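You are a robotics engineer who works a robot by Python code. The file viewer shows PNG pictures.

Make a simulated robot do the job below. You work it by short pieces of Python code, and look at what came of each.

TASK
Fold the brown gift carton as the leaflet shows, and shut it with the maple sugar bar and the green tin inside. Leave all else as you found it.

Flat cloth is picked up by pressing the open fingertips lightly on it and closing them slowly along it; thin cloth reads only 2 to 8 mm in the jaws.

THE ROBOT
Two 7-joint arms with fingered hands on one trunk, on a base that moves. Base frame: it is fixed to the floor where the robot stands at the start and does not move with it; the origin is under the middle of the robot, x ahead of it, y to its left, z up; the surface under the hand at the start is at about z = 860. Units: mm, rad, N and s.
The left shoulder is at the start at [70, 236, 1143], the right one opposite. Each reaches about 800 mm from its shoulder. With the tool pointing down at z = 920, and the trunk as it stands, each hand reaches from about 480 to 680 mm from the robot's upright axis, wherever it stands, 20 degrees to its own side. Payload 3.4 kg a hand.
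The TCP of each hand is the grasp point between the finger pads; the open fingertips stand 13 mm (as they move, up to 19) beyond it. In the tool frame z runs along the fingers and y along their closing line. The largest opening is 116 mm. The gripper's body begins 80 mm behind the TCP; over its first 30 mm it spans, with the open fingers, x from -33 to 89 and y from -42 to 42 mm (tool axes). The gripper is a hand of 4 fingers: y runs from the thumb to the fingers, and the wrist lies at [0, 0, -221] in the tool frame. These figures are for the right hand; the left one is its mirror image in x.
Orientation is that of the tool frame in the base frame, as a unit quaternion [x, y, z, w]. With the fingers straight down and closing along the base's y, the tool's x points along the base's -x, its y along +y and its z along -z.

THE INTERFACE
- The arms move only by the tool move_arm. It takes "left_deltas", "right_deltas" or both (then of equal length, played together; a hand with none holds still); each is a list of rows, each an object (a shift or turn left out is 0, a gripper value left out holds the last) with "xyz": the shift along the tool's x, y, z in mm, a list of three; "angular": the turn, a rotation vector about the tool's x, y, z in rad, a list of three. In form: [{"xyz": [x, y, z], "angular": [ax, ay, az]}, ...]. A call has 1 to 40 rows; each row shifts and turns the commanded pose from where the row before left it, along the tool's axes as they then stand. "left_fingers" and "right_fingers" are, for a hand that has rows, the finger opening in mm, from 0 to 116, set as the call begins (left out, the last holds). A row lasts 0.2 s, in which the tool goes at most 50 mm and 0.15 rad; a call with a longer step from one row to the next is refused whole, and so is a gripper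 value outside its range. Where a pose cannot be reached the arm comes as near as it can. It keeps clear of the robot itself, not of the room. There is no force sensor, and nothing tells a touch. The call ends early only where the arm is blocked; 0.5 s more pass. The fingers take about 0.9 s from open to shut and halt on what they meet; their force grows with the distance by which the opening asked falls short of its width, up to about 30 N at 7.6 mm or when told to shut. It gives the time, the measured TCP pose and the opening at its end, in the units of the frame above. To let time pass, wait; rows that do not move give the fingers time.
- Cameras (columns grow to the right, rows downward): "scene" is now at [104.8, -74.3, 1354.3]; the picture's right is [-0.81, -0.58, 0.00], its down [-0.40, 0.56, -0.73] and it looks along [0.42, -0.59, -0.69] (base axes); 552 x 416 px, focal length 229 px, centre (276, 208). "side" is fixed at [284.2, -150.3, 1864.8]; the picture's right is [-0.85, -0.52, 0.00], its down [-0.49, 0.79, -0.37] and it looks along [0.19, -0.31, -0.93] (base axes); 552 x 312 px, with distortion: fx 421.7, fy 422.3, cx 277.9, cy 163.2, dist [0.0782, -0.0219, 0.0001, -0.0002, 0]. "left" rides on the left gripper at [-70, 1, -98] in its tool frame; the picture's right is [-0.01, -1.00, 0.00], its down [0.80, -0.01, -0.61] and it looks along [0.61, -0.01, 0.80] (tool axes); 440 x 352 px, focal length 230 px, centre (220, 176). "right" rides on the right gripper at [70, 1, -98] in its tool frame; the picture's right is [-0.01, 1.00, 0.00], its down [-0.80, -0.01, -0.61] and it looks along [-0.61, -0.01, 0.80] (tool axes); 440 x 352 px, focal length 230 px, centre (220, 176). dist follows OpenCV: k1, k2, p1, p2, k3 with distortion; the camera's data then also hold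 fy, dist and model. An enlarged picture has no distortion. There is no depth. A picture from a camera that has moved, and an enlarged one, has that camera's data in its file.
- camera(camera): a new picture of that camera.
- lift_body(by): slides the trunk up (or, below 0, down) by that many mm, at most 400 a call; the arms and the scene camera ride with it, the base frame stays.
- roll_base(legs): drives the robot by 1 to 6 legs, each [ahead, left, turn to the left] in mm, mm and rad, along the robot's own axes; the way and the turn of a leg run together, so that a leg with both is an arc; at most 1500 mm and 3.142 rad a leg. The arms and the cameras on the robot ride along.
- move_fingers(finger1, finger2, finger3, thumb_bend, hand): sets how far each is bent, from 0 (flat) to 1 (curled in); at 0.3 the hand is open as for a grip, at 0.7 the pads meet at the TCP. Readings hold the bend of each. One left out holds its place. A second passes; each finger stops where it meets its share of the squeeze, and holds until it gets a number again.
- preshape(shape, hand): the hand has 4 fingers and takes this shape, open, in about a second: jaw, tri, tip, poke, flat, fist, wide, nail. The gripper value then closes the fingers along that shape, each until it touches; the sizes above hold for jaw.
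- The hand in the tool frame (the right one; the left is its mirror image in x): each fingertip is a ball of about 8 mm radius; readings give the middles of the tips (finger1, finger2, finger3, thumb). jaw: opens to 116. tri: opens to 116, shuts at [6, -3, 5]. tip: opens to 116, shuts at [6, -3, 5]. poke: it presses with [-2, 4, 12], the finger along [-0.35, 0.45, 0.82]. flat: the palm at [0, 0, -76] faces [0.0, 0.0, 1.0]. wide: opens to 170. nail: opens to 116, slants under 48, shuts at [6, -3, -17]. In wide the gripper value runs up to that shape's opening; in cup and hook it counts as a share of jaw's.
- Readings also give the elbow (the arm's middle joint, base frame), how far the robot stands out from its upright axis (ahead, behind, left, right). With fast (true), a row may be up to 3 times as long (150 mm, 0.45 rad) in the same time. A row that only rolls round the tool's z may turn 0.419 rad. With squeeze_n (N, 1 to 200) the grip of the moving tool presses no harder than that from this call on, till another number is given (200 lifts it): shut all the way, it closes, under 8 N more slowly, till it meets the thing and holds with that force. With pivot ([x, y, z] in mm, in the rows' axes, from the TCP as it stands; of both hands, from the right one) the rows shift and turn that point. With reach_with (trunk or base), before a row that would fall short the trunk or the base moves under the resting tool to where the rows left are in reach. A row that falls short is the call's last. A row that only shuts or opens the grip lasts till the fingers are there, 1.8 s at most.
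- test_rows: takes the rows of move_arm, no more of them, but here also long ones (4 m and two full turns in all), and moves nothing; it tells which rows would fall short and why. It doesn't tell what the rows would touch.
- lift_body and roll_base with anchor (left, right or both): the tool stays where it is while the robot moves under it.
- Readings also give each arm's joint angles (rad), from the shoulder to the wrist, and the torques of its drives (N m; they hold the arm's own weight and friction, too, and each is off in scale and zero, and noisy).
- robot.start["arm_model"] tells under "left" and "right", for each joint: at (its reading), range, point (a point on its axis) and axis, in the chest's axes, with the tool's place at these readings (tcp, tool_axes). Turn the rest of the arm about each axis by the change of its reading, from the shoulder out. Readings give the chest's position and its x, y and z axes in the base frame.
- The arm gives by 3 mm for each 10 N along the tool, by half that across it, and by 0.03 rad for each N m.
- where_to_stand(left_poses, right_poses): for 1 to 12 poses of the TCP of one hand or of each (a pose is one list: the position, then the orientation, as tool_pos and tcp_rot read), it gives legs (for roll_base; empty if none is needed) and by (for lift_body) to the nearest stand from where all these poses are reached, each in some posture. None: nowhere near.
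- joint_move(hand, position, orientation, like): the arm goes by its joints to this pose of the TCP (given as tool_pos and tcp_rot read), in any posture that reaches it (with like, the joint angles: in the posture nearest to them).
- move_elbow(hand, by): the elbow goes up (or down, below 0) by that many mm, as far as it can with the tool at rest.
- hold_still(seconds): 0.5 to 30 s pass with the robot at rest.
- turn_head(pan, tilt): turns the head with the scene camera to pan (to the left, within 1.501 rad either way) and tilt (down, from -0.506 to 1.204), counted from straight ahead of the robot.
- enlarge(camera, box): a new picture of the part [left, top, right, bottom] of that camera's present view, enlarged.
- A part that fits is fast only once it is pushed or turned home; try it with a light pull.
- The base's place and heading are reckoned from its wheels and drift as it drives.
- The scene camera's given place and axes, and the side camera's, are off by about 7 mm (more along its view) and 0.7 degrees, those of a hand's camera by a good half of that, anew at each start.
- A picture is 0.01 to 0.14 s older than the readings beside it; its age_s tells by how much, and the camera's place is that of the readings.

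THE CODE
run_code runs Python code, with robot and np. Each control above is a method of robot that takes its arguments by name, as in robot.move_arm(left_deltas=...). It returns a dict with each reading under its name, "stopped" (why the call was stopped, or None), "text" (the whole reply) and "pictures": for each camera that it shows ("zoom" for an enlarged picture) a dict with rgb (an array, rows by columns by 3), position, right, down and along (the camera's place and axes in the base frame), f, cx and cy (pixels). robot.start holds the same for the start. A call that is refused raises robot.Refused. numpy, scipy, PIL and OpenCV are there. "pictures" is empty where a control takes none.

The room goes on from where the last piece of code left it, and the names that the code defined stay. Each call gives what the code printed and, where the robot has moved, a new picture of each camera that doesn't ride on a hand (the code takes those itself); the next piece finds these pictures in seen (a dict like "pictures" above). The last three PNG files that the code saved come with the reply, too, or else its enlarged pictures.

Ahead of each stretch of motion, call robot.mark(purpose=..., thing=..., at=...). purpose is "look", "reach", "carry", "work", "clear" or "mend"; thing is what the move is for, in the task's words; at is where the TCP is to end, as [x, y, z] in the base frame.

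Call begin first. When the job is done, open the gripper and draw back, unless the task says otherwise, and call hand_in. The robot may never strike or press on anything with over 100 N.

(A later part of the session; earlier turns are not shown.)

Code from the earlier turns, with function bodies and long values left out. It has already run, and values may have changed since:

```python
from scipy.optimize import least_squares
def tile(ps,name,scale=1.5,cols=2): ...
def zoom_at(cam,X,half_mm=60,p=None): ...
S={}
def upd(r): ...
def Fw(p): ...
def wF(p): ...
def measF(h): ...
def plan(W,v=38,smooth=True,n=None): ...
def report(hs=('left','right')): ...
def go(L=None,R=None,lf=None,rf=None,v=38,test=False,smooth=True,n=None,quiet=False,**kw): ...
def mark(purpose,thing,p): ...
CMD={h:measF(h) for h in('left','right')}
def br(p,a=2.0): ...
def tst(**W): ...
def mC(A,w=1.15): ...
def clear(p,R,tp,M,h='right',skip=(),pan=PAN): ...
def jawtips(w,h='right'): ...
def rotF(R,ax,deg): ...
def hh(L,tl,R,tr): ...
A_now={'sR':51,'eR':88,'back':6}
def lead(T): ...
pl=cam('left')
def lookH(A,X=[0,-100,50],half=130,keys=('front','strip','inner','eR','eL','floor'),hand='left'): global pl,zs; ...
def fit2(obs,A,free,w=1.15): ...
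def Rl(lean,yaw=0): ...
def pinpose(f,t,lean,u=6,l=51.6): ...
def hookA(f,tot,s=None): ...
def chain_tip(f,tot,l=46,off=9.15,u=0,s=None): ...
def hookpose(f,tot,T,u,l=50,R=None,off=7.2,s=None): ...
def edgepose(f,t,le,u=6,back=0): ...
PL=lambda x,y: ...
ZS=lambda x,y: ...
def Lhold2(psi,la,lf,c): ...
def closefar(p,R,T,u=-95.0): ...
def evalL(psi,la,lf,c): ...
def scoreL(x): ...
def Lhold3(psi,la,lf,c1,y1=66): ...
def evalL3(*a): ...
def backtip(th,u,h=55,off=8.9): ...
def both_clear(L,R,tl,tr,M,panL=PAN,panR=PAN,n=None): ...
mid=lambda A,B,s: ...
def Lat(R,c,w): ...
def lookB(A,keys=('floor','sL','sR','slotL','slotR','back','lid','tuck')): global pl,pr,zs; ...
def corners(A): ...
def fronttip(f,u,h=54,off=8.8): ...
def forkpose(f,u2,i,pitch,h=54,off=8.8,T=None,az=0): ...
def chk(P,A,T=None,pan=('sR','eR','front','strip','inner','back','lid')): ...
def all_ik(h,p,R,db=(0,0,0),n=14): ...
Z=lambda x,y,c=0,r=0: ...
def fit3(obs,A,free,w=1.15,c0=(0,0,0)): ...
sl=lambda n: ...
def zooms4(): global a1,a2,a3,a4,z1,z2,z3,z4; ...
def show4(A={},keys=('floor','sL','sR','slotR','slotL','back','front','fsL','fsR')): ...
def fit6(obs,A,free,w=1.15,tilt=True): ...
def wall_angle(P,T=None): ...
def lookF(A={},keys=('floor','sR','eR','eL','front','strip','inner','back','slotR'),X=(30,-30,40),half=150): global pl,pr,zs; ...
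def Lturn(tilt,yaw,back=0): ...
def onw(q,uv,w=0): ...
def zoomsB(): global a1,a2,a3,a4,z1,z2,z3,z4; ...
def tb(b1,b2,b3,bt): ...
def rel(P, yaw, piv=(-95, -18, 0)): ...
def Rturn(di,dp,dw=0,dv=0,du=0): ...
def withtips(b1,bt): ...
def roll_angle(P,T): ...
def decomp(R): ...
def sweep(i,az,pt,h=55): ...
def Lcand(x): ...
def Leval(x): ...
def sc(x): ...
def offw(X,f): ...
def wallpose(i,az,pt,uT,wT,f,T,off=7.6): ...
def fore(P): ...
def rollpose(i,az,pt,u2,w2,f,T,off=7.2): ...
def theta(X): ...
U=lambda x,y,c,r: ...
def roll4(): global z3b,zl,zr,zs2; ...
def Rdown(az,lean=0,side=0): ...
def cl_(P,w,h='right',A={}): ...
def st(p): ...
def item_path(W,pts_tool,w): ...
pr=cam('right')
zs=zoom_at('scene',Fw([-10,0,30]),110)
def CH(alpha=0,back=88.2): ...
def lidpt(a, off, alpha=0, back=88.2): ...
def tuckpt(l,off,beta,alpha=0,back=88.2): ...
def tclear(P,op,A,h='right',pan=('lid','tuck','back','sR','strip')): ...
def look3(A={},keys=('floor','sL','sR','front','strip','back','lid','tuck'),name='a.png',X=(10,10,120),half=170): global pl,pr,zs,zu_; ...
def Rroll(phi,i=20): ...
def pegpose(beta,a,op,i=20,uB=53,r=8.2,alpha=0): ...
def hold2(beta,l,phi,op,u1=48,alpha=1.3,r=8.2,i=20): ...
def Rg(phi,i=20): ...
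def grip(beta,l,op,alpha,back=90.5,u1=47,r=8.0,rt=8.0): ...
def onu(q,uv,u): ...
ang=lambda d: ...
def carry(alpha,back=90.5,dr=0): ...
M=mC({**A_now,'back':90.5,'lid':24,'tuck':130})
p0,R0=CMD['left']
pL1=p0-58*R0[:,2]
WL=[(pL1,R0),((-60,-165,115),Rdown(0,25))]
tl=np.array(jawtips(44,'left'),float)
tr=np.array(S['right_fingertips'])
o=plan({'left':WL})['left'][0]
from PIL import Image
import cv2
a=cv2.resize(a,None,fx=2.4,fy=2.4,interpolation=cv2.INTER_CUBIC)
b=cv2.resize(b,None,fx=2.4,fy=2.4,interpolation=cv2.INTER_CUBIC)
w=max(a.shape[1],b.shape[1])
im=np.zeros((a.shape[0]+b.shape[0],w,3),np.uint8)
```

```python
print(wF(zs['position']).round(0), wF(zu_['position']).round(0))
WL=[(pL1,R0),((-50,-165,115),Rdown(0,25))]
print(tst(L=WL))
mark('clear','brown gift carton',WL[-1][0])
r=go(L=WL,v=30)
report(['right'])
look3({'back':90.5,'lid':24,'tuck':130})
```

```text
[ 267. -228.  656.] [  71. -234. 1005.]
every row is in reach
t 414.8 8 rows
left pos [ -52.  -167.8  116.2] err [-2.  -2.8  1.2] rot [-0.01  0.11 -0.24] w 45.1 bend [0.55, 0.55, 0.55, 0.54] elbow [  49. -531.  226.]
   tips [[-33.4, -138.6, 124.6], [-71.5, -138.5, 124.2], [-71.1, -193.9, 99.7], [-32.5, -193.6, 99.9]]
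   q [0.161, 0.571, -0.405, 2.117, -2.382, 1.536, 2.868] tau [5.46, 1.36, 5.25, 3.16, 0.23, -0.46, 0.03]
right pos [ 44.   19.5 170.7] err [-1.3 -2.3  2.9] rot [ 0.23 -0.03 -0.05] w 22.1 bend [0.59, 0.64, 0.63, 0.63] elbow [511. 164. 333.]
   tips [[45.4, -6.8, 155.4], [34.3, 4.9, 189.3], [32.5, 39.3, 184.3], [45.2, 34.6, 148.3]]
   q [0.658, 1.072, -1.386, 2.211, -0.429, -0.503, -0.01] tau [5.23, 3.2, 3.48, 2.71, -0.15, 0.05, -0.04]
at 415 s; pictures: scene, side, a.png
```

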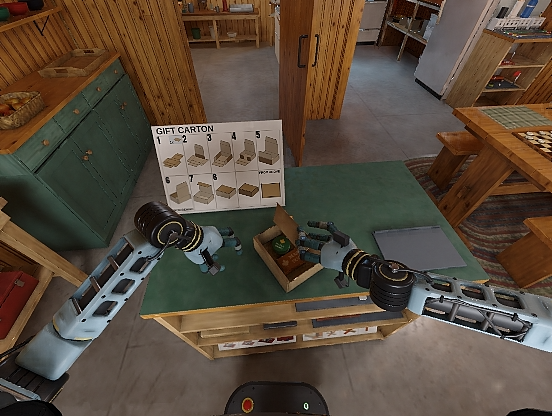

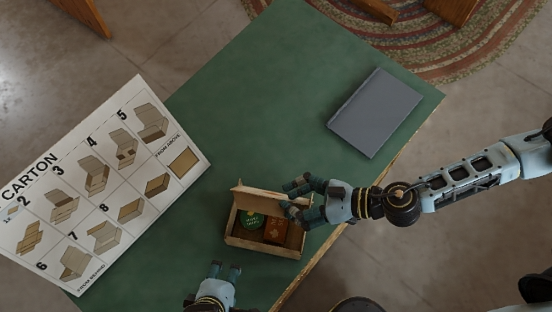

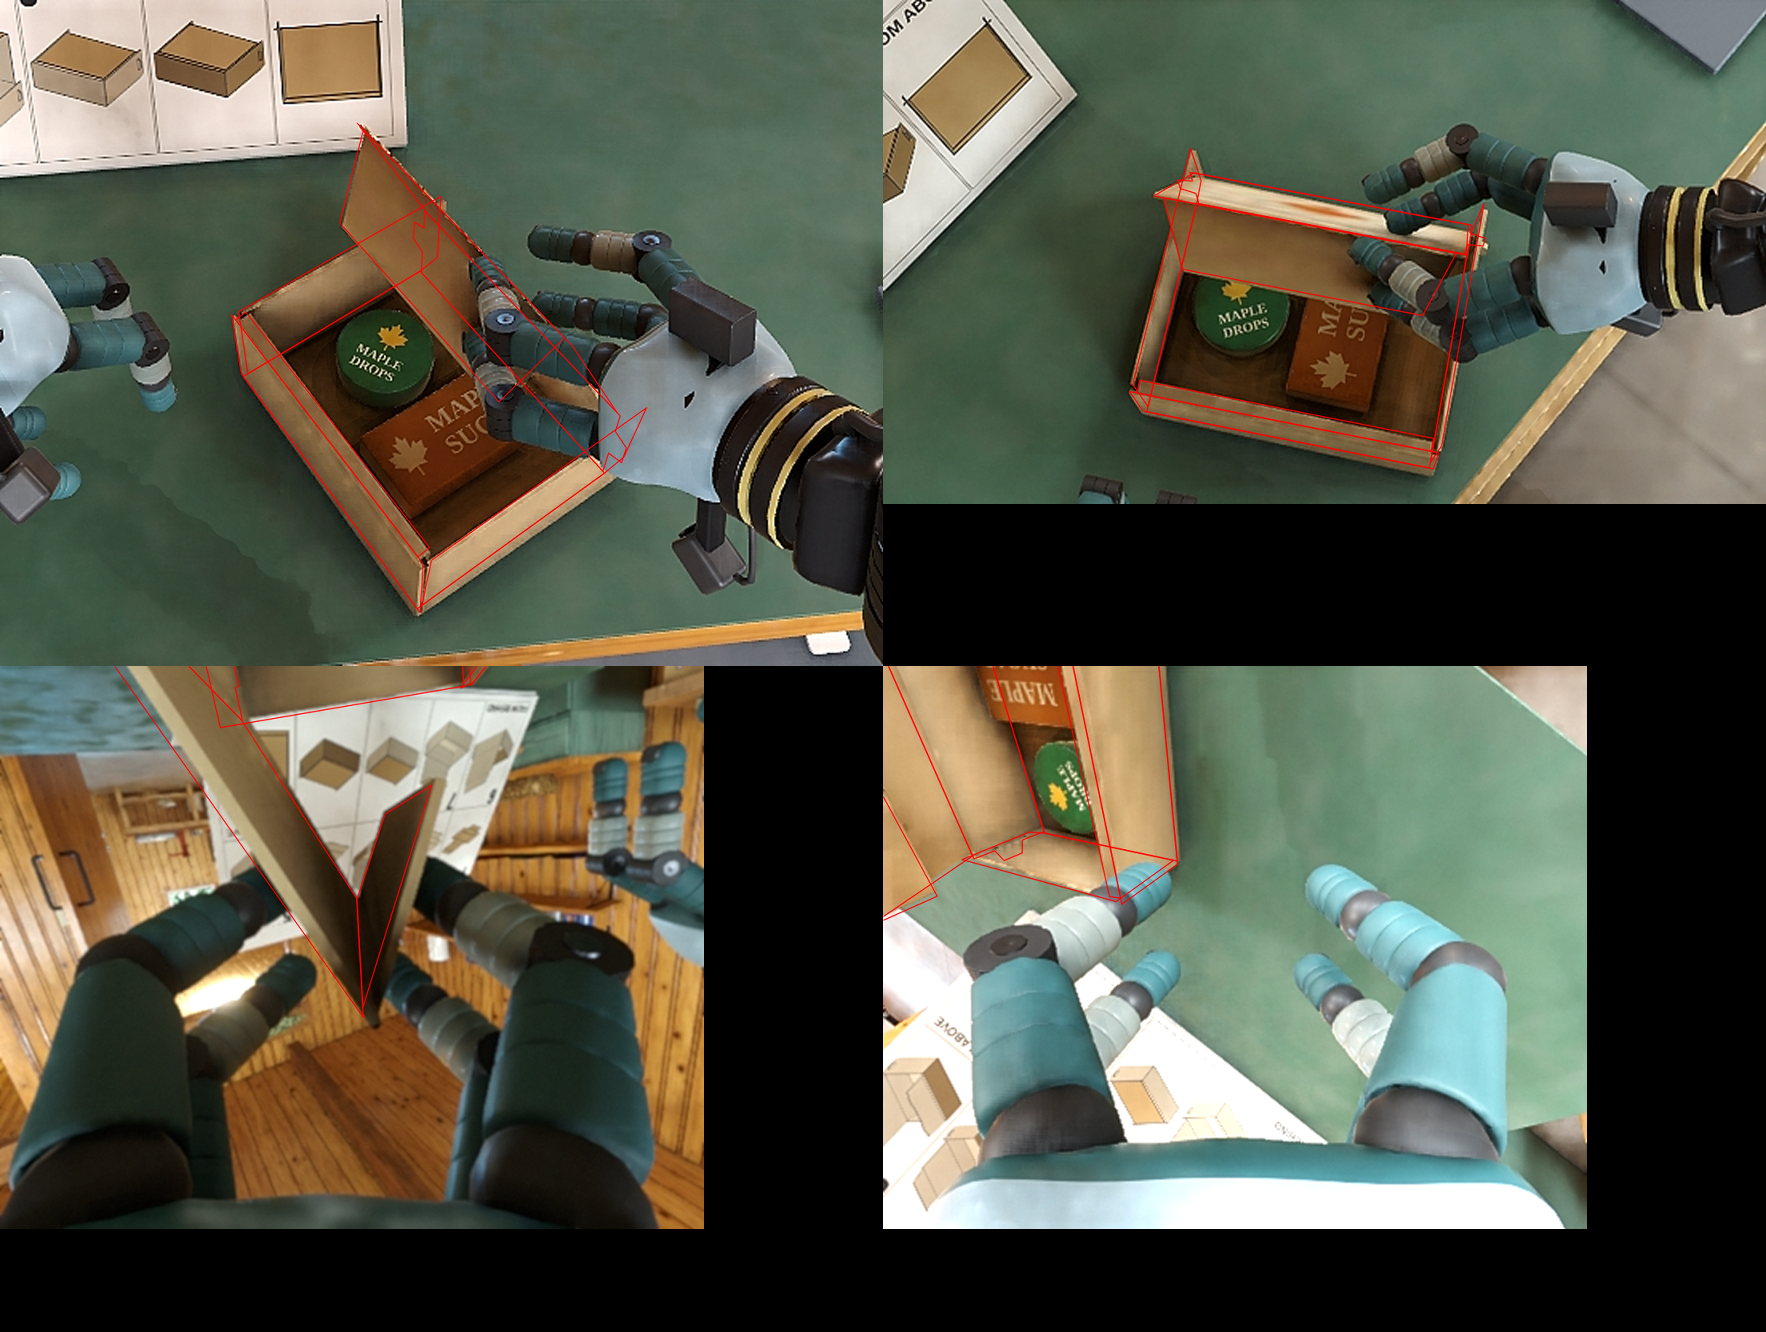

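```python
pm,Rm=measF('right'); TT=np.array(S['right_fingertips'],float); th0=pm+Rm@TT[3]
H,C24,t24=CH(24,90.5)
def lidco(P,alpha):
    H,C,t=CH(alpha,90.5); e=np.array([np.cos(t),np.sin(t)]); n=np.array([np.sin(t),-np.cos(t)]); d=np.array(P[1:])-C; return -d@e,d@n
a0,n0=lidco(th0,24); print('thumb',a0,n0,'f1',lidco(pm+Rm@TT[0],24))
Rc0=CMD['right'][1]
def ride(alpha,back_roll,da=2.3,dn=0,T=None,u=45.5):
    T=TT if T is None else T
    R=rotF(Rc0,[1,0,0],alpha-24-back_roll); P=np.r_[u,lidpt(a0+da,n0+dn,alpha,90.5)]
    return P-R@T[3],R
def tuck_state(P,alpha,T=None,r=7.0):
    T=TT if T is None else T
    a,n=lidco(P[0]+P[1]@T[0],alpha); rr=np.hypot(a,n); ang=np.degrees(np.arctan2(-n,-a)); return round(ang+np.degrees(np.arcsin(min(1,r/rr))),1),round(np.sqrt(max(0,rr**2-r**2)),1)
for al,b in [(24,0),(35,1),(45,3),(55,7),(62,12),(67,16),(70,19),(72,22),(74,25),(76,28)]:
    P=ride(al,b,da=2.3+b*.14); be,l=tuck_state(P,al); M=mC({**A_now,'back':90.5,'lid':al,'tuck':be})
    c=clear(*P,TT,M,'right',pan=['sR','strip','front','inner']); k=min(c,key=lambda k:c[k][0])
    print(al,b,'phi',173+al-24-b,'TCP',P[0].round(1),'f1',(P[0]+P[1]@TT[0]).round(1),'beta,l',be,l,'tip',tuckpt(54,0,be,al,90.5).round(1),k,c[k],'lid',clear(*P,TT,M,'right',skip=('T',),pan=['lid','tuck']))
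```

```text
thumb 35.18709463501249 5.75068135872307 f1 (np.float64(11.614046388614975), np.float64(-29.04479628318286))
24 0 phi 173 TCP [ 44.3  20.6 168.7] f1 [ 45.7  -5.8 153.4] beta,l 128.1 31.3 tip [-10. 130.] sR (79.8, 'Td0.6') lid {'lid': (3.7, '2d0.0'), 'tuck': (-2.1, '1d0.0')}
35 1 phi 183 TCP [ 44.3   2.1 158.3] f1 [ 45.7 -21.3 138.7] beta,l 127.9 30.7 tip [-21.2 114.3] strip (72.3, '1d0.1') lid {'lid': (3.5, '2d0.0'), 'tuck': (-2.1, '1d0.0')}
45 3 phi 191 TCP [ 44.3 -12.4 146.3] f1 [ 45.7 -32.7 123.6] beta,l 127.5 29.5 tip [-28.8  98.5] strip (53.0, '1d0.4') lid {'lid': (3.2, '2d0.0'), 'tuck': (-2.1, '1d0.0')}
55 7 phi 197 TCP [ 44.3 -23.8 132.7] f1 [ 45.7 -41.7 108.1] beta,l 127.0 27.0 tip [-33.6  81.4] strip (34.5, '1d0.4') lid {'lid': (3.1, '2d0.0'), 'tuck': (-2.1, '1d0.0')}
62 12 phi 199 TCP [ 44.3 -29.7 123. ] f1 [ 45.7 -46.7  97.7] beta,l 127.0 23.8 tip [-34.8  69.1] strip (23.1, '1d0.3') lid {'lid': (4.0, '2d0.0'), 'tuck': (-2.1, '1d0.0')}
67 16 phi 200 TCP [ 44.3 -33.  115.9] f1 [ 45.7 -49.6  90.3] beta,l 127.6 21.2 tip [-34.3  60.5] strip (15.2, '1d0.3') lid {'lid': (5.5, '2d0.0'), 'tuck': (-2.1, '1d0.0')}
70 19 phi 200 TCP [ 44.3 -34.5 111.7] f1 [ 45.7 -51.   86.2] beta,l 128.5 19.1 tip [-33.1  55.5] strip (10.9, '1d0.3') lid {'lid': (7.0, '2d0.0'), 'tuck': (-2.1, '1d0.0')}
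72 22 phi 199 TCP [ 44.3 -34.9 109.3] f1 [ 45.7 -52.   84. ] beta,l 130.0 17.0 tip [-31.4  52.5] strip (8.8, '1d0.3') lid {'lid': (8.4, '1d0.0'), 'tuck': (-2.1, '1d0.0')}
74 25 phi 198 TCP [ 44.3 -35.3 106.9] f1 [ 45.7 -52.8  81.9] beta,l 132.4 14.8 tip [-28.8  50.1] strip (6.7, '1d0.1') lid {'lid': (6.5, '1d0.0'), 'tuck': (-2.1, '1d0.0')}
76 28 phi 197 TCP [ 44.3 -35.6 104.4] f1 [ 45.7 -53.5  79.7] beta,l 136.0 12.6 tip [-25.3  48.6] strip (4.5, '1d0.1') lid {'lid': (4.5, '1d0.1'), 'tuck': (-2.2, '1d0.0')}
at 415 s; pictures: none, as the robot has not moved
```

```python
eR=np.array([-1.2,-2.0,2.4])
def rideC(al,b,**k):
    p,R=ride(al,b,da=2.3+b*.14,**k); return p-eR,R
WA=[rideC(al,b) for al,b in [(30,.5),(37,1.3),(44,2.8),(50,4.8),(56,7.6)]]
WB=[rideC(al,b) for al,b in [(62,12),(67,16),(70,18.5)]]
print(tst(R=WA+WB))
mark('work','brown gift carton',WA[-1][0])
r=go(R=WA,n=9)
look3({'back':90.5,'lid':56,'tuck':127},X=(10,0,80))
```

```text
every row is in reach
t 417.0 9 rows
right pos [ 43.8 -25.4 130.6] err [-1.7 -2.6  1.7] rot [ 0.33 -0.14  0.35] w 22.2 bend [0.58, 0.64, 0.63, 0.63] elbow [479. 139. 287.]
   tips [[45.5, -43.8, 105.2], [34.1, -46.5, 141.5], [32.1, -13.1, 151.1], [46.2, -1.5, 117.4]]
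   q [0.593, 0.857, -1.527, 2.155, -0.661, -0.834, -0.34] tau [5.72, 2.35, 2.79, 2.84, -0.08, -0.18, -0.01]
at 417 s; pictures: scene, side, a.png
```

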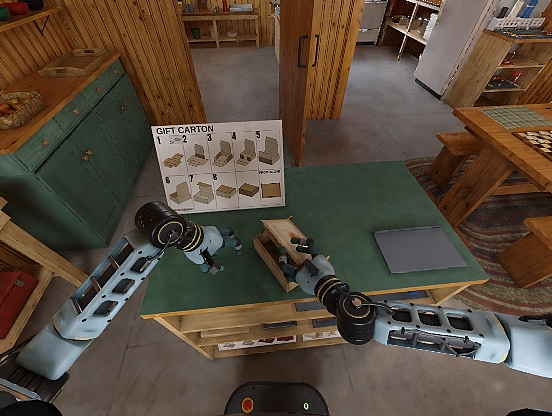

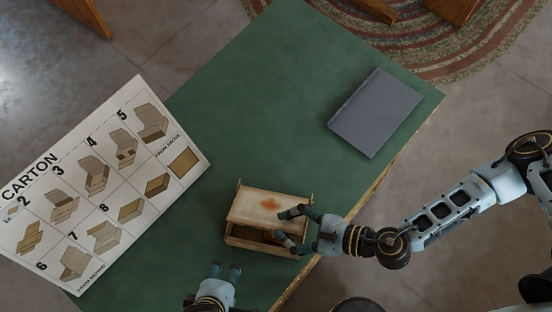

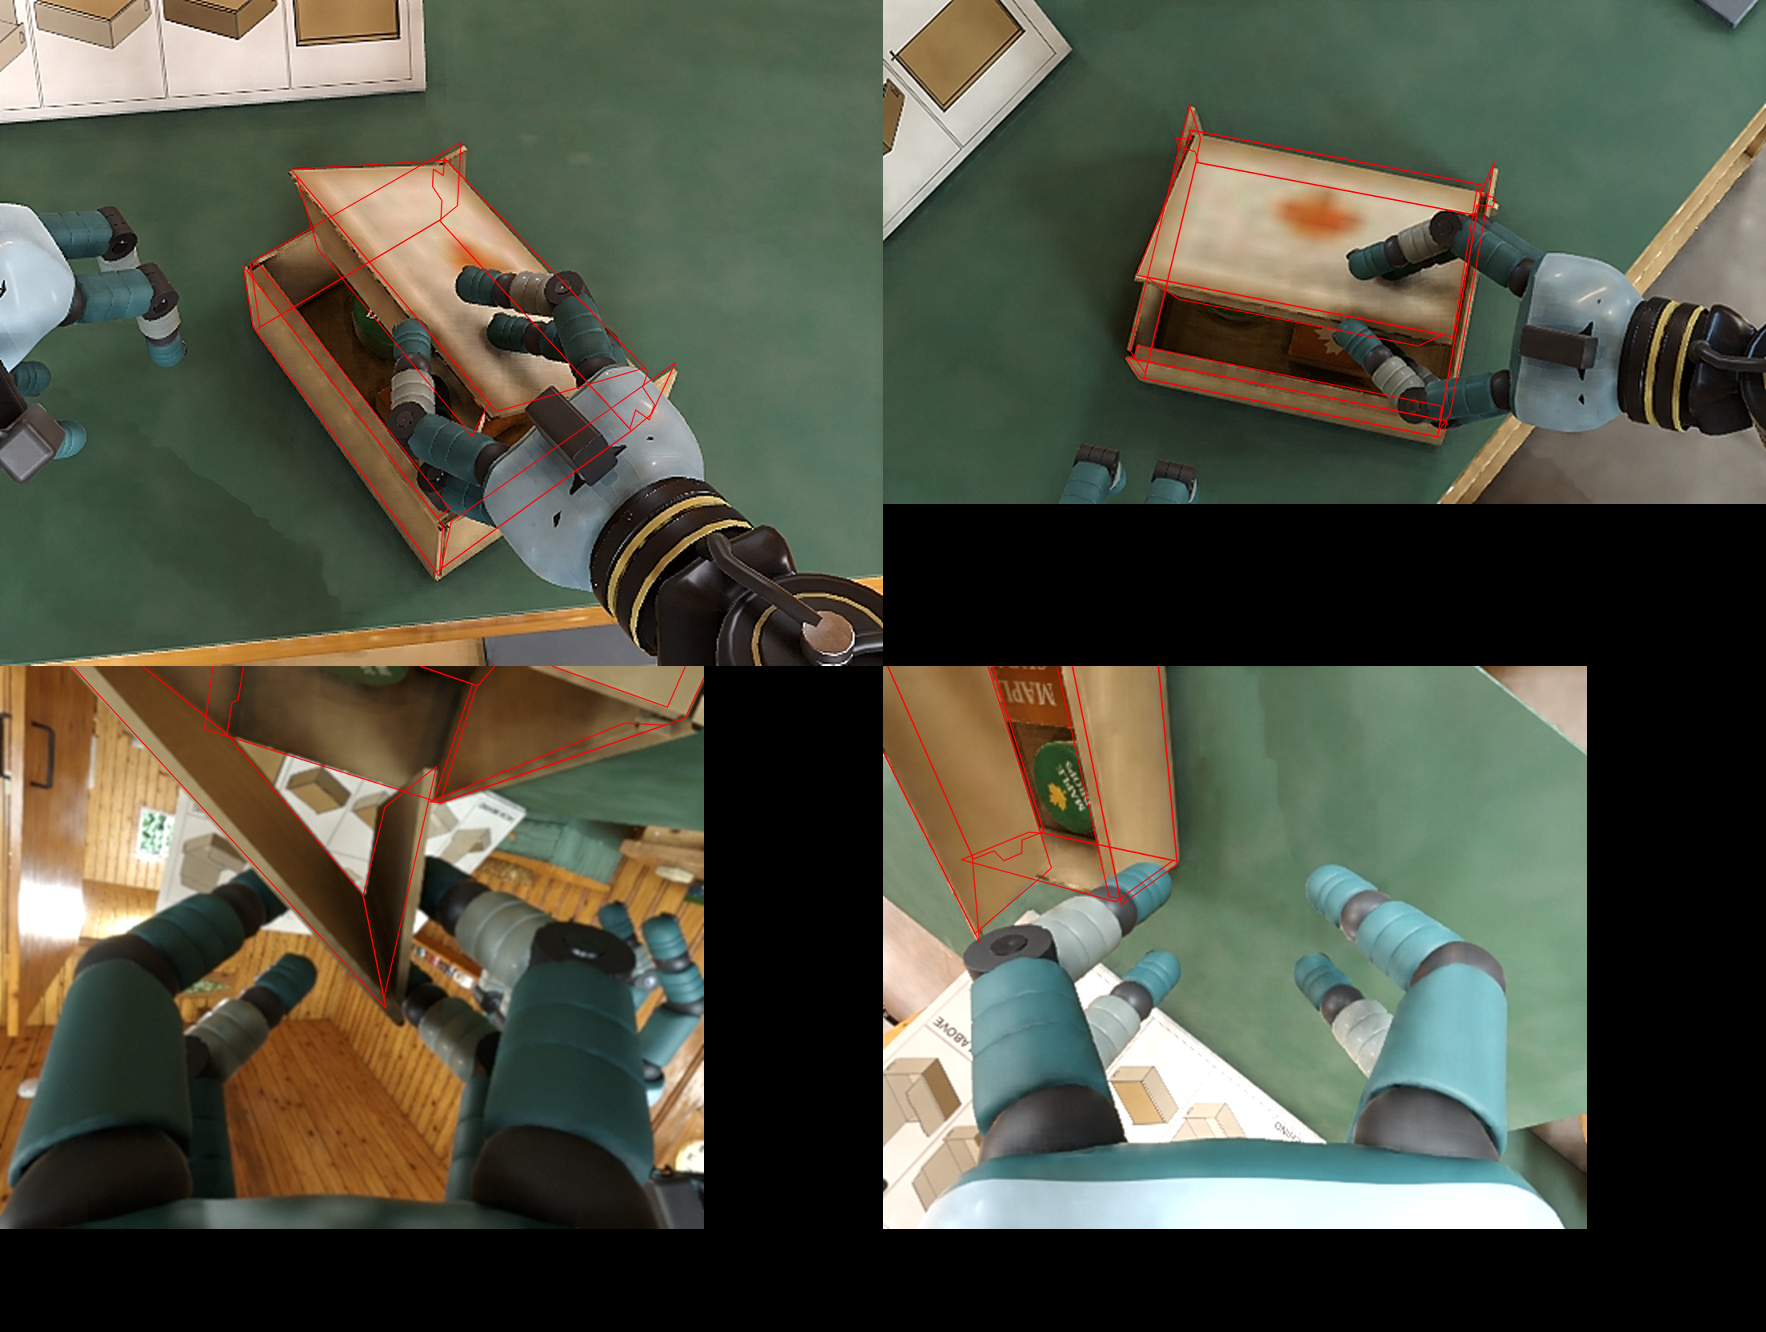

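```python
eR=np.array([-1.6,-2.5,1.8])
WB=[rideC(al,b) for al,b in [(62,11.5),(67,15),(70,17)]]
for P,al in zip(WB,(62,67,70)):
    Pm=(P[0]+eR,P[1]); M=mC({**A_now,'back':90.5,'lid':al,'tuck':127}); print(tuck_state(Pm,al),clear(*Pm,np.array(S['right_fingertips']),M,'right',pan=['sR','strip','front']))
mark('work','brown gift carton',WB[-1][0])
r=go(R=WB,n=5)
look3({'back':90.5,'lid':70,'tuck':127},X=(10,0,70),half=150)
```

```text
(np.float64(127.0), np.float64(24.2)) {'sR': (28.1, '1d0.9'), 'strip': (22.1, '1d0.3'), 'front': (24.9, '1d0.6')}
(np.float64(127.3), np.float64(21.9)) {'sR': (21.1, '1d0.9'), 'strip': (13.8, '1d0.3'), 'front': (16.4, '1d0.6')}
(np.float64(127.8), np.float64(20.5)) {'sR': (17.2, '1d0.9'), 'strip': (8.7, '1d0.3'), 'front': (11.2, '1d0.6')}
t 418.3 5 rows
right pos [ 44.6 -36.  111.6] err [-1.3 -3.3  2.4] rot [0.07 0.16 0.27] w 22.9 bend [0.58, 0.64, 0.63, 0.63] elbow [470. 133. 275.]
   tips [[46.1, -52.5, 84.8], [35.0, -57.8, 120.9], [33.1, -25.3, 133.1], [47.0, -11.2, 100.3]]
   q [0.553, 0.792, -1.553, 2.087, -0.757, -0.878, -0.363] tau [4.64, 2.43, 2.8, 2.88, -0.2, -0.25, 0.02]
at 418 s; pictures: scene, side, a.png
```

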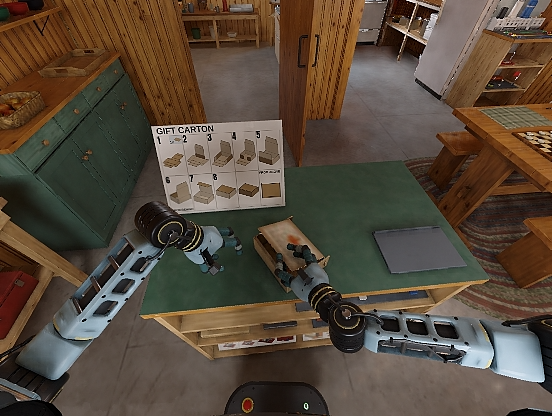

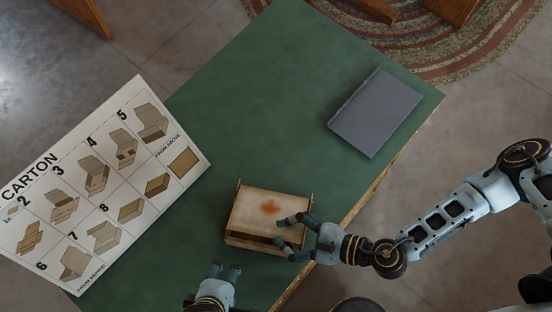

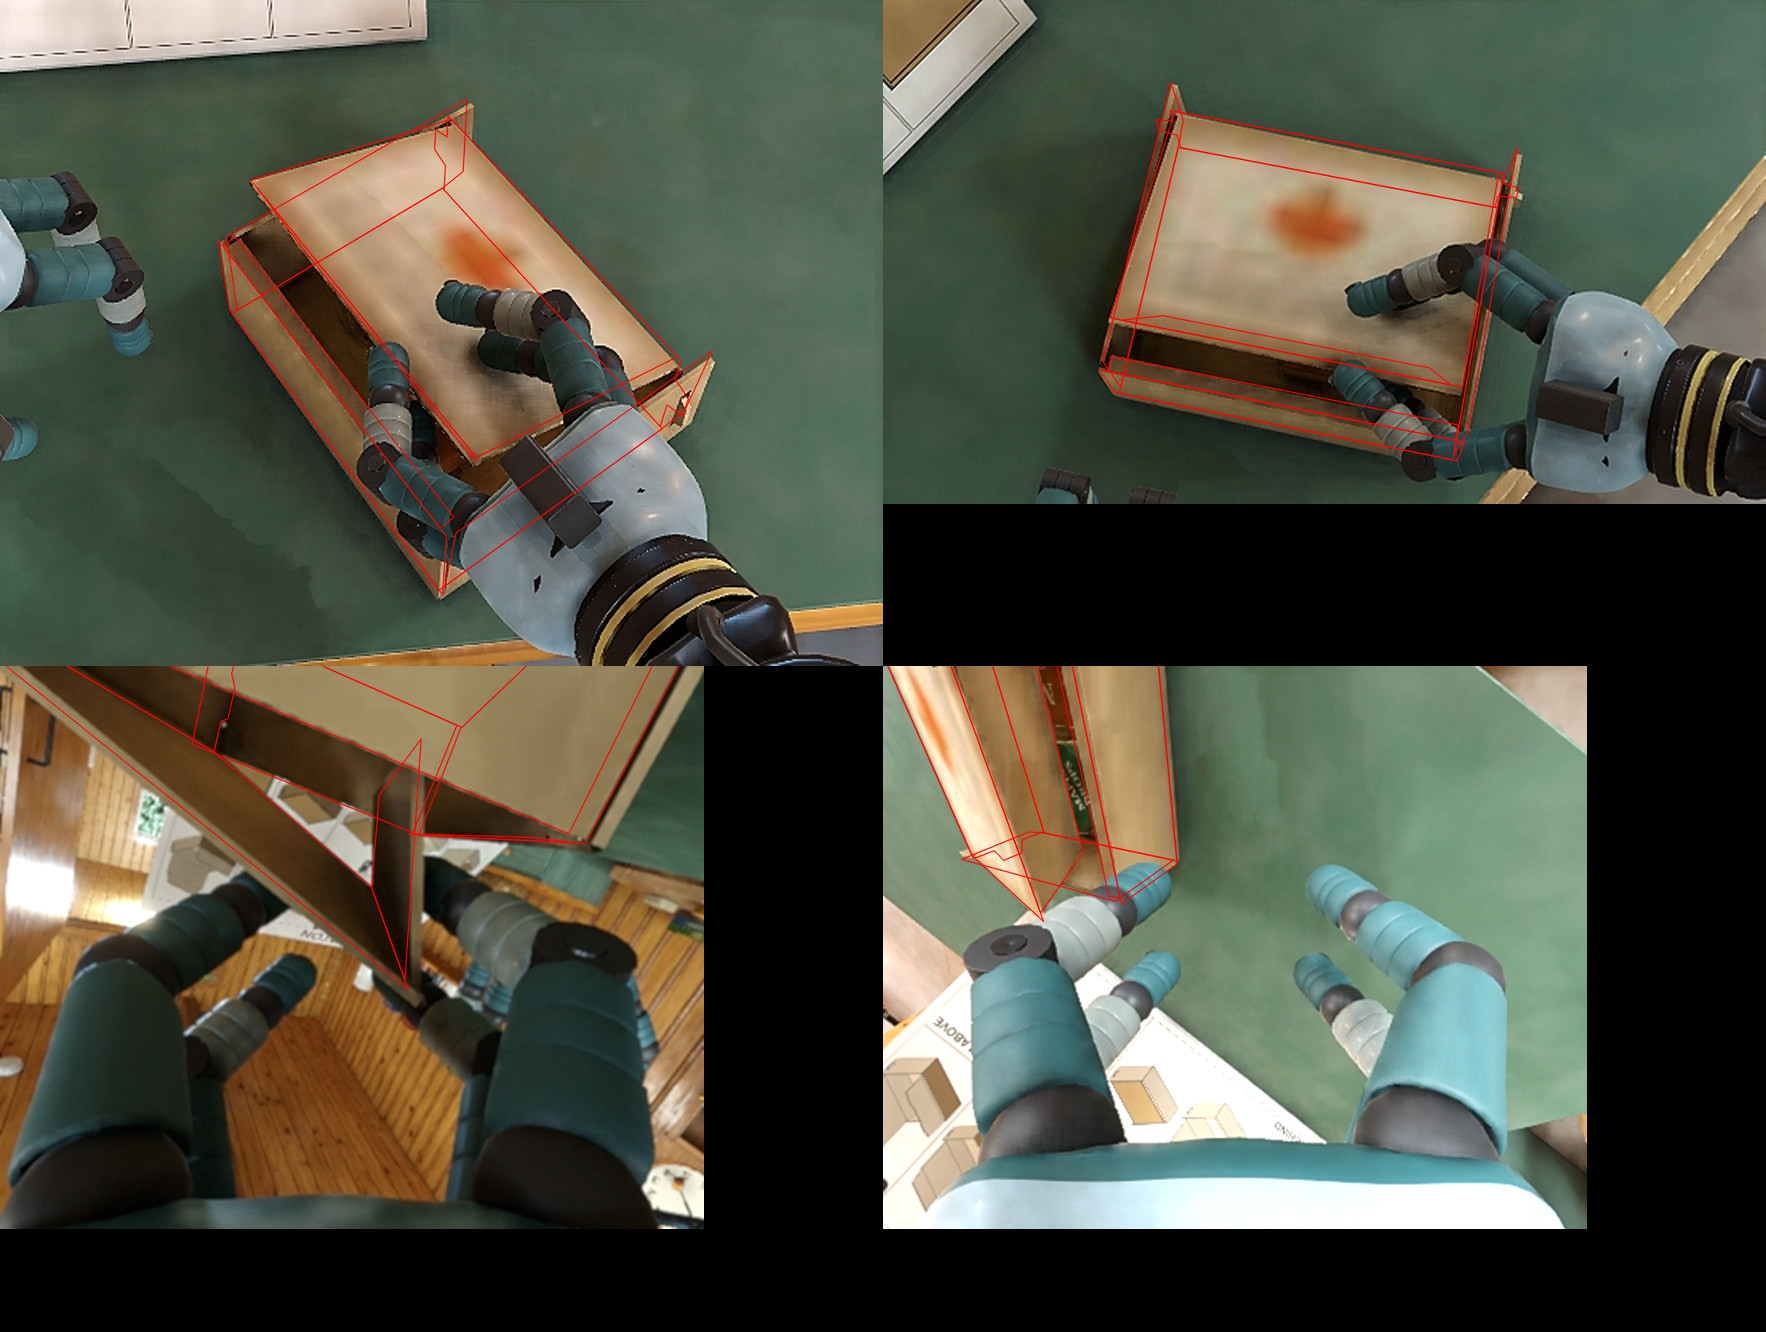

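```python
print(S['right_fingertips'],S['right_bend'])
mark('work','brown gift carton',CMD['right'][0])
r=upd(robot.move_fingers(finger1=0.505,finger2=0.505,hand='right')); print(r.get('stopped'))
report(['right']); print(S['right_fingertips'])
look3({'back':90.5,'lid':70,'tuck':98},X=(10,0,70),half=150)
```

```text
[[18.3, 25.1, 5.1], [-18.9, 16.9, 3.5], [-19.0, -17.8, 5.3], [19.3, -19.0, 4.3]] [0.58, 0.64, 0.63, 0.63]
None
right pos [ 44.4 -34.  110.4] err [-1.5 -1.3  1.2] rot [-0.08  0.29  0.25] w 41.3 bend [0.5, 0.5, 0.63, 0.63] elbow [472. 129. 273.]
   tips [[45.5, -61.0, 78.0], [33.9, -73.9, 112.1], [32.9, -23.3, 131.9], [45.5, -9.1, 101.3]]
   q [0.552, 0.792, -1.553, 2.086, -0.759, -0.878, -0.36] tau [5.33, 1.65, 3.39, 3.7, -0.43, -0.17, -0.06]
[[19.6, 36.9, 6.0], [-18.6, 36.6, 4.6], [-19.0, -17.8, 5.3], [16.9, -19.9, 4.8]]
at 420 s; pictures: scene, side, a.png
```

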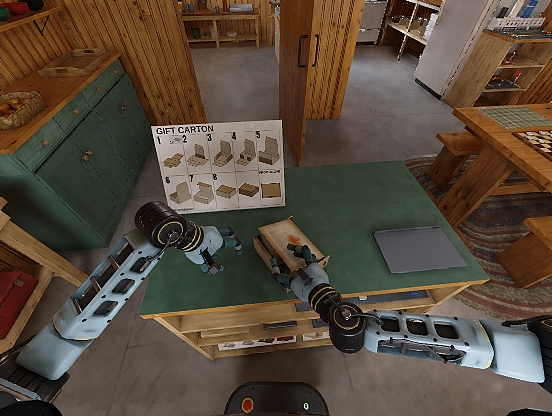

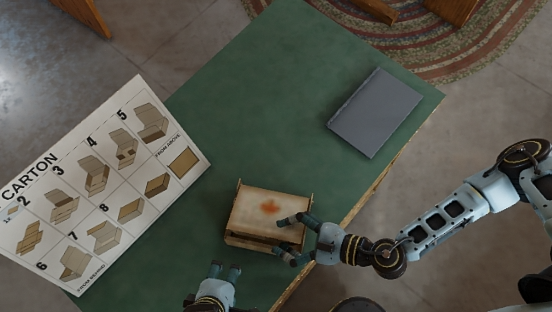

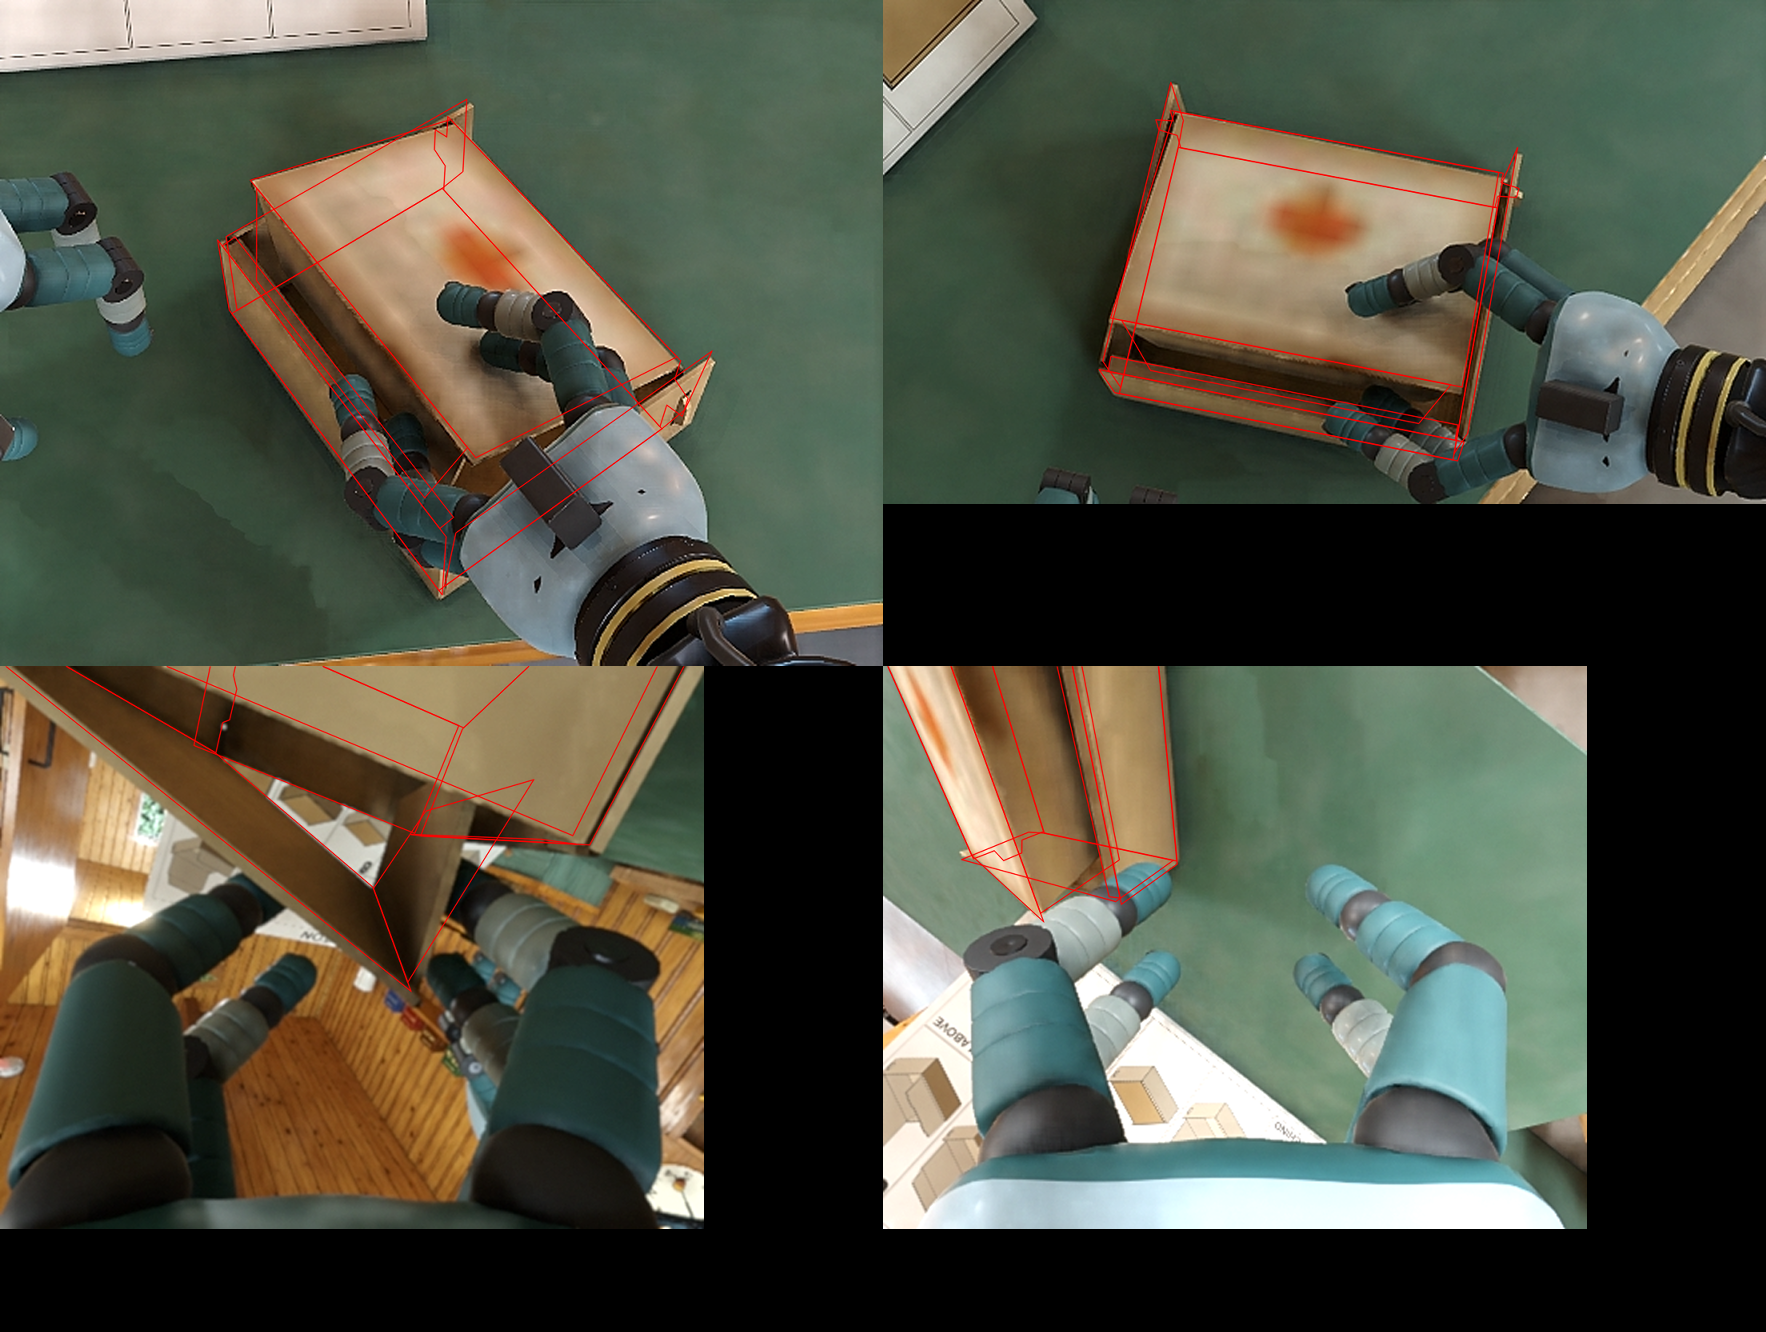

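```python
TT=np.array(S['right_fingertips'],float); eR=np.array([-1.4,-2.2,1.7])
pc,Rc=CMD['right']; thc=pc+eR+Rc@TT[3]; a1,n1=lidco(thc,70); print('thumb',thc.round(1),a1,n1,'f1',(pc+eR+Rc@TT[0]).round(1))
def press(alpha,w1,da=0,dn=0):
    P=np.r_[thc[0],lidpt(a1+da,n1+dn,alpha,90.5)]
    f=lambda x:(P+rotF(Rc,[1,0,0],x[0])@(TT[0]-TT[3]))[2]-w1
    x=least_squares(f,[-10.]).x[0]; R=rotF(Rc,[1,0,0],x); return (P-R@TT[3],R),x
WP=[]
for al,w1,da in [(71.5,81.5,.8),(74,83,1.6),(78,82.5,2.5),(83,81.5,3.5),(87.5,81,4.5)]:
    P,x=press(al,w1,da); M=mC({**A_now,'back':90.5,'lid':al,'tuck':92}); WP.append((P[0]-eR,P[1]))
    print(al,'roll',round(x,1),'thumb',(P[0]+P[1]@TT[3]).round(1),'f1',(P[0]+P[1]@TT[0]).round(1),clear(*P,TT,M,'right',pan=['sR','strip','front']),clear(*P,TT,M,'right',skip=('T',),pan=['lid','tuck']))
print(tst(R=WP))
```

```text
thumb [ 45.8 -10.  101.8] 39.94049831964132 9.100905568887034 f1 [ 45.6 -61.8  78.4]
71.5 roll -5.8 thumb [ 45.8 -10.1  99.5] f1 [ 45.6 -64.1  81.5] {'sR': (21.2, '1d0.9'), 'strip': (5.3, '1d0.0'), 'front': (7.1, '1d0.0')} {'lid': (16.1, '1d0.0'), 'tuck': (-3.3, '1d0.0')}
74 roll -11.1 thumb [ 45.8 -10.8  96. ] f1 [ 45.6 -66.2  83. ] {'sR': (23.9, '1d0.7'), 'strip': (7.3, '1d0.0'), 'front': (8.2, '1d0.0')} {'lid': (10.9, '1d0.0'), 'tuck': (-0.1, '1d0.0')}
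78 roll -16.3 thumb [ 45.8 -11.9  90.3] f1 [ 45.6 -68.2  82.5] {'sR': (24.9, '1d0.7'), 'strip': (7.2, '1d0.0'), 'front': (7.6, '1d0.0')} {'lid': (5.7, '1d0.0'), 'tuck': (2.4, '1d0.0')}
83 roll -22.4 thumb [ 45.8 -12.8  83.3] f1 [ 45.6 -69.6  81.5] {'sR': (20.3, 'Td1.0'), 'strip': (6.6, '1d0.0'), 'front': (6.7, '1d0.0')} {'lid': (3.7, '1d0.0'), 'tuck': (3.7, '1d0.0')}
87.5 roll -28.3 thumb [ 45.8 -13.   77. ] f1 [ 45.6 -69.7  81. ] {'sR': (11.8, 'Td1.0'), 'strip': (6.1, '1d0.0'), 'front': (6.2, '1d0.0')} {'lid': (7.5, '1d0.0'), 'tuck': (7.5, '1d0.0')}
every row is in reach
at 420 s; pictures: scene, side
```

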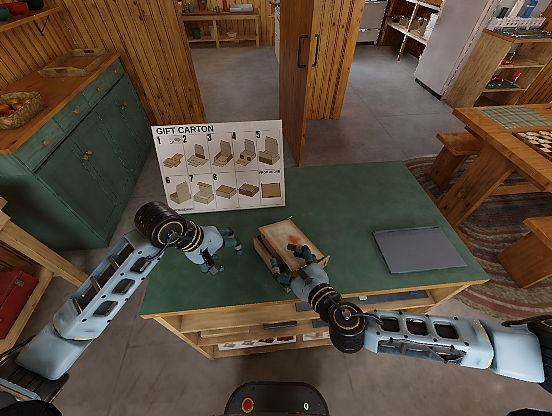

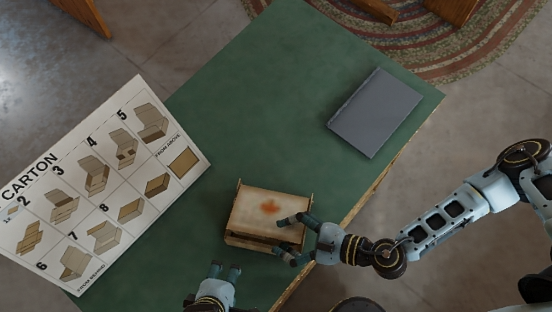

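```python
mark('work','brown gift carton',WP[-1][0])
r=go(R=WP,n=9)
look3({'back':90.5,'lid':87.5,'tuck':92},X=(10,0,60),half=140)
```

```text
t 422.2 9 rows
right pos [ 44.7 -30.   95.8] err [-1.2 -1.6  0.7] rot [ 0.62  0.01 -0.27] w 41.1 bend [0.5, 0.5, 0.63, 0.63] elbow [492. 134. 281.]
   tips [[46.5, -68.1, 81.3], [33.9, -64.5, 115.7], [33.3, -10.5, 109.8], [46.0, -12.1, 76.2]]
   q [0.487, 0.866, -1.435, 2.033, -0.763, -0.572, 0.119] tau [3.89, 2.29, 2.26, 3.15, -0.08, 0.44, 0.09]
at 422 s; pictures: scene, side, a.png
```

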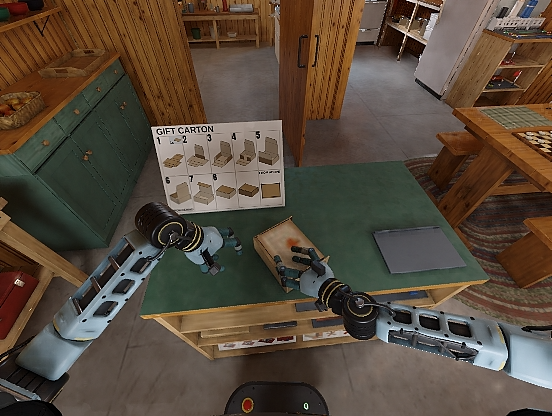

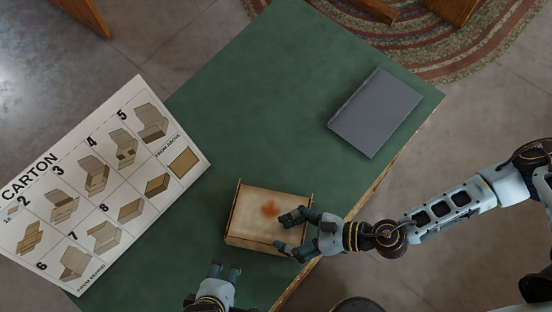

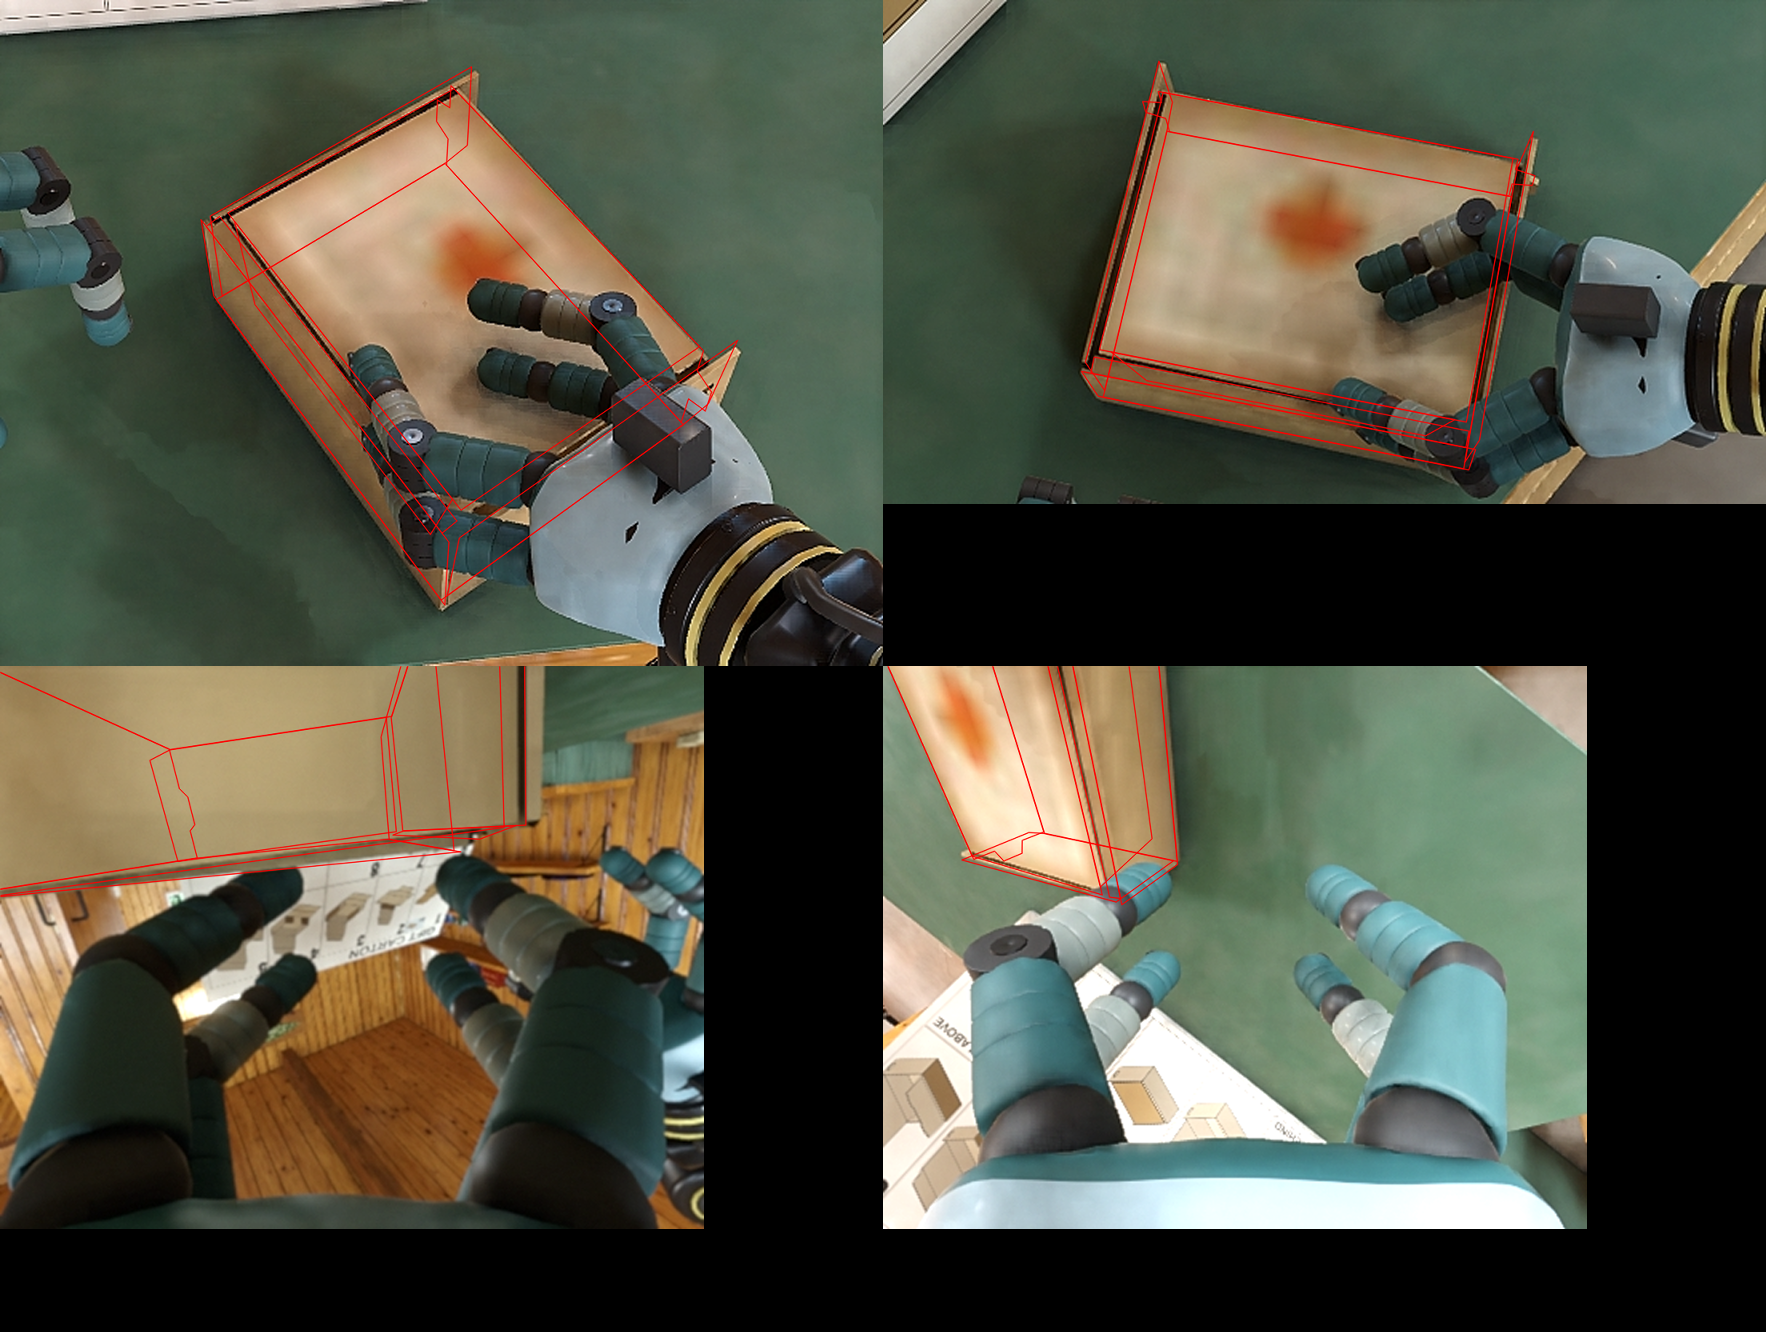

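```python
print(wF(pr['position']).round(1), wF(pl['position']).round(1))
z1=robot.enlarge(camera='right',box=[255,75,355,135])['pictures']['zoom']
z2=robot.enlarge(camera='left',box=[40,70,200,170])['pictures']['zoom']
z3=zoom_at('scene',Fw((-60,-55,62)),50)
z4=zoom_at('side',Fw((-40,-55,62)),70)
tile([br(z,1.3) for z in (z1,z2,z3,z4)],'a.png',.8) if False else None
ims=[cv2.resize(np.asarray(br(z,1.3)).astype(np.uint8),(940,int(940*z['rgb'].shape[0]/z['rgb'].shape[1])),interpolation=cv2.INTER_CUBIC) for z in (z1,z2,z3,z4)]
h0=max(ims[0].shape[0],ims[1].shape[0]); h1=max(ims[2].shape[0],ims[3].shape[0]); im=np.zeros((h0+h1,1880,3),np.uint8)
for i,a in enumerate(ims): im[(i//2)*h0:(i//2)*h0+a.shape[0],(i%2)*940:(i%2)*940+940]=a
Image.fromarray(im).save('b.png'); print(im.shape,[z['rgb'].shape for z in (z1,z2,z3,z4)])
```

```text
[159.9 -34.1  63.2] [  19.5 -208.   203.7]
(1460, 1880, 3) [(352, 440, 3), (352, 440, 3), (416, 552, 3), (315, 552, 3)]
at 422 s; pictures: b.png
```

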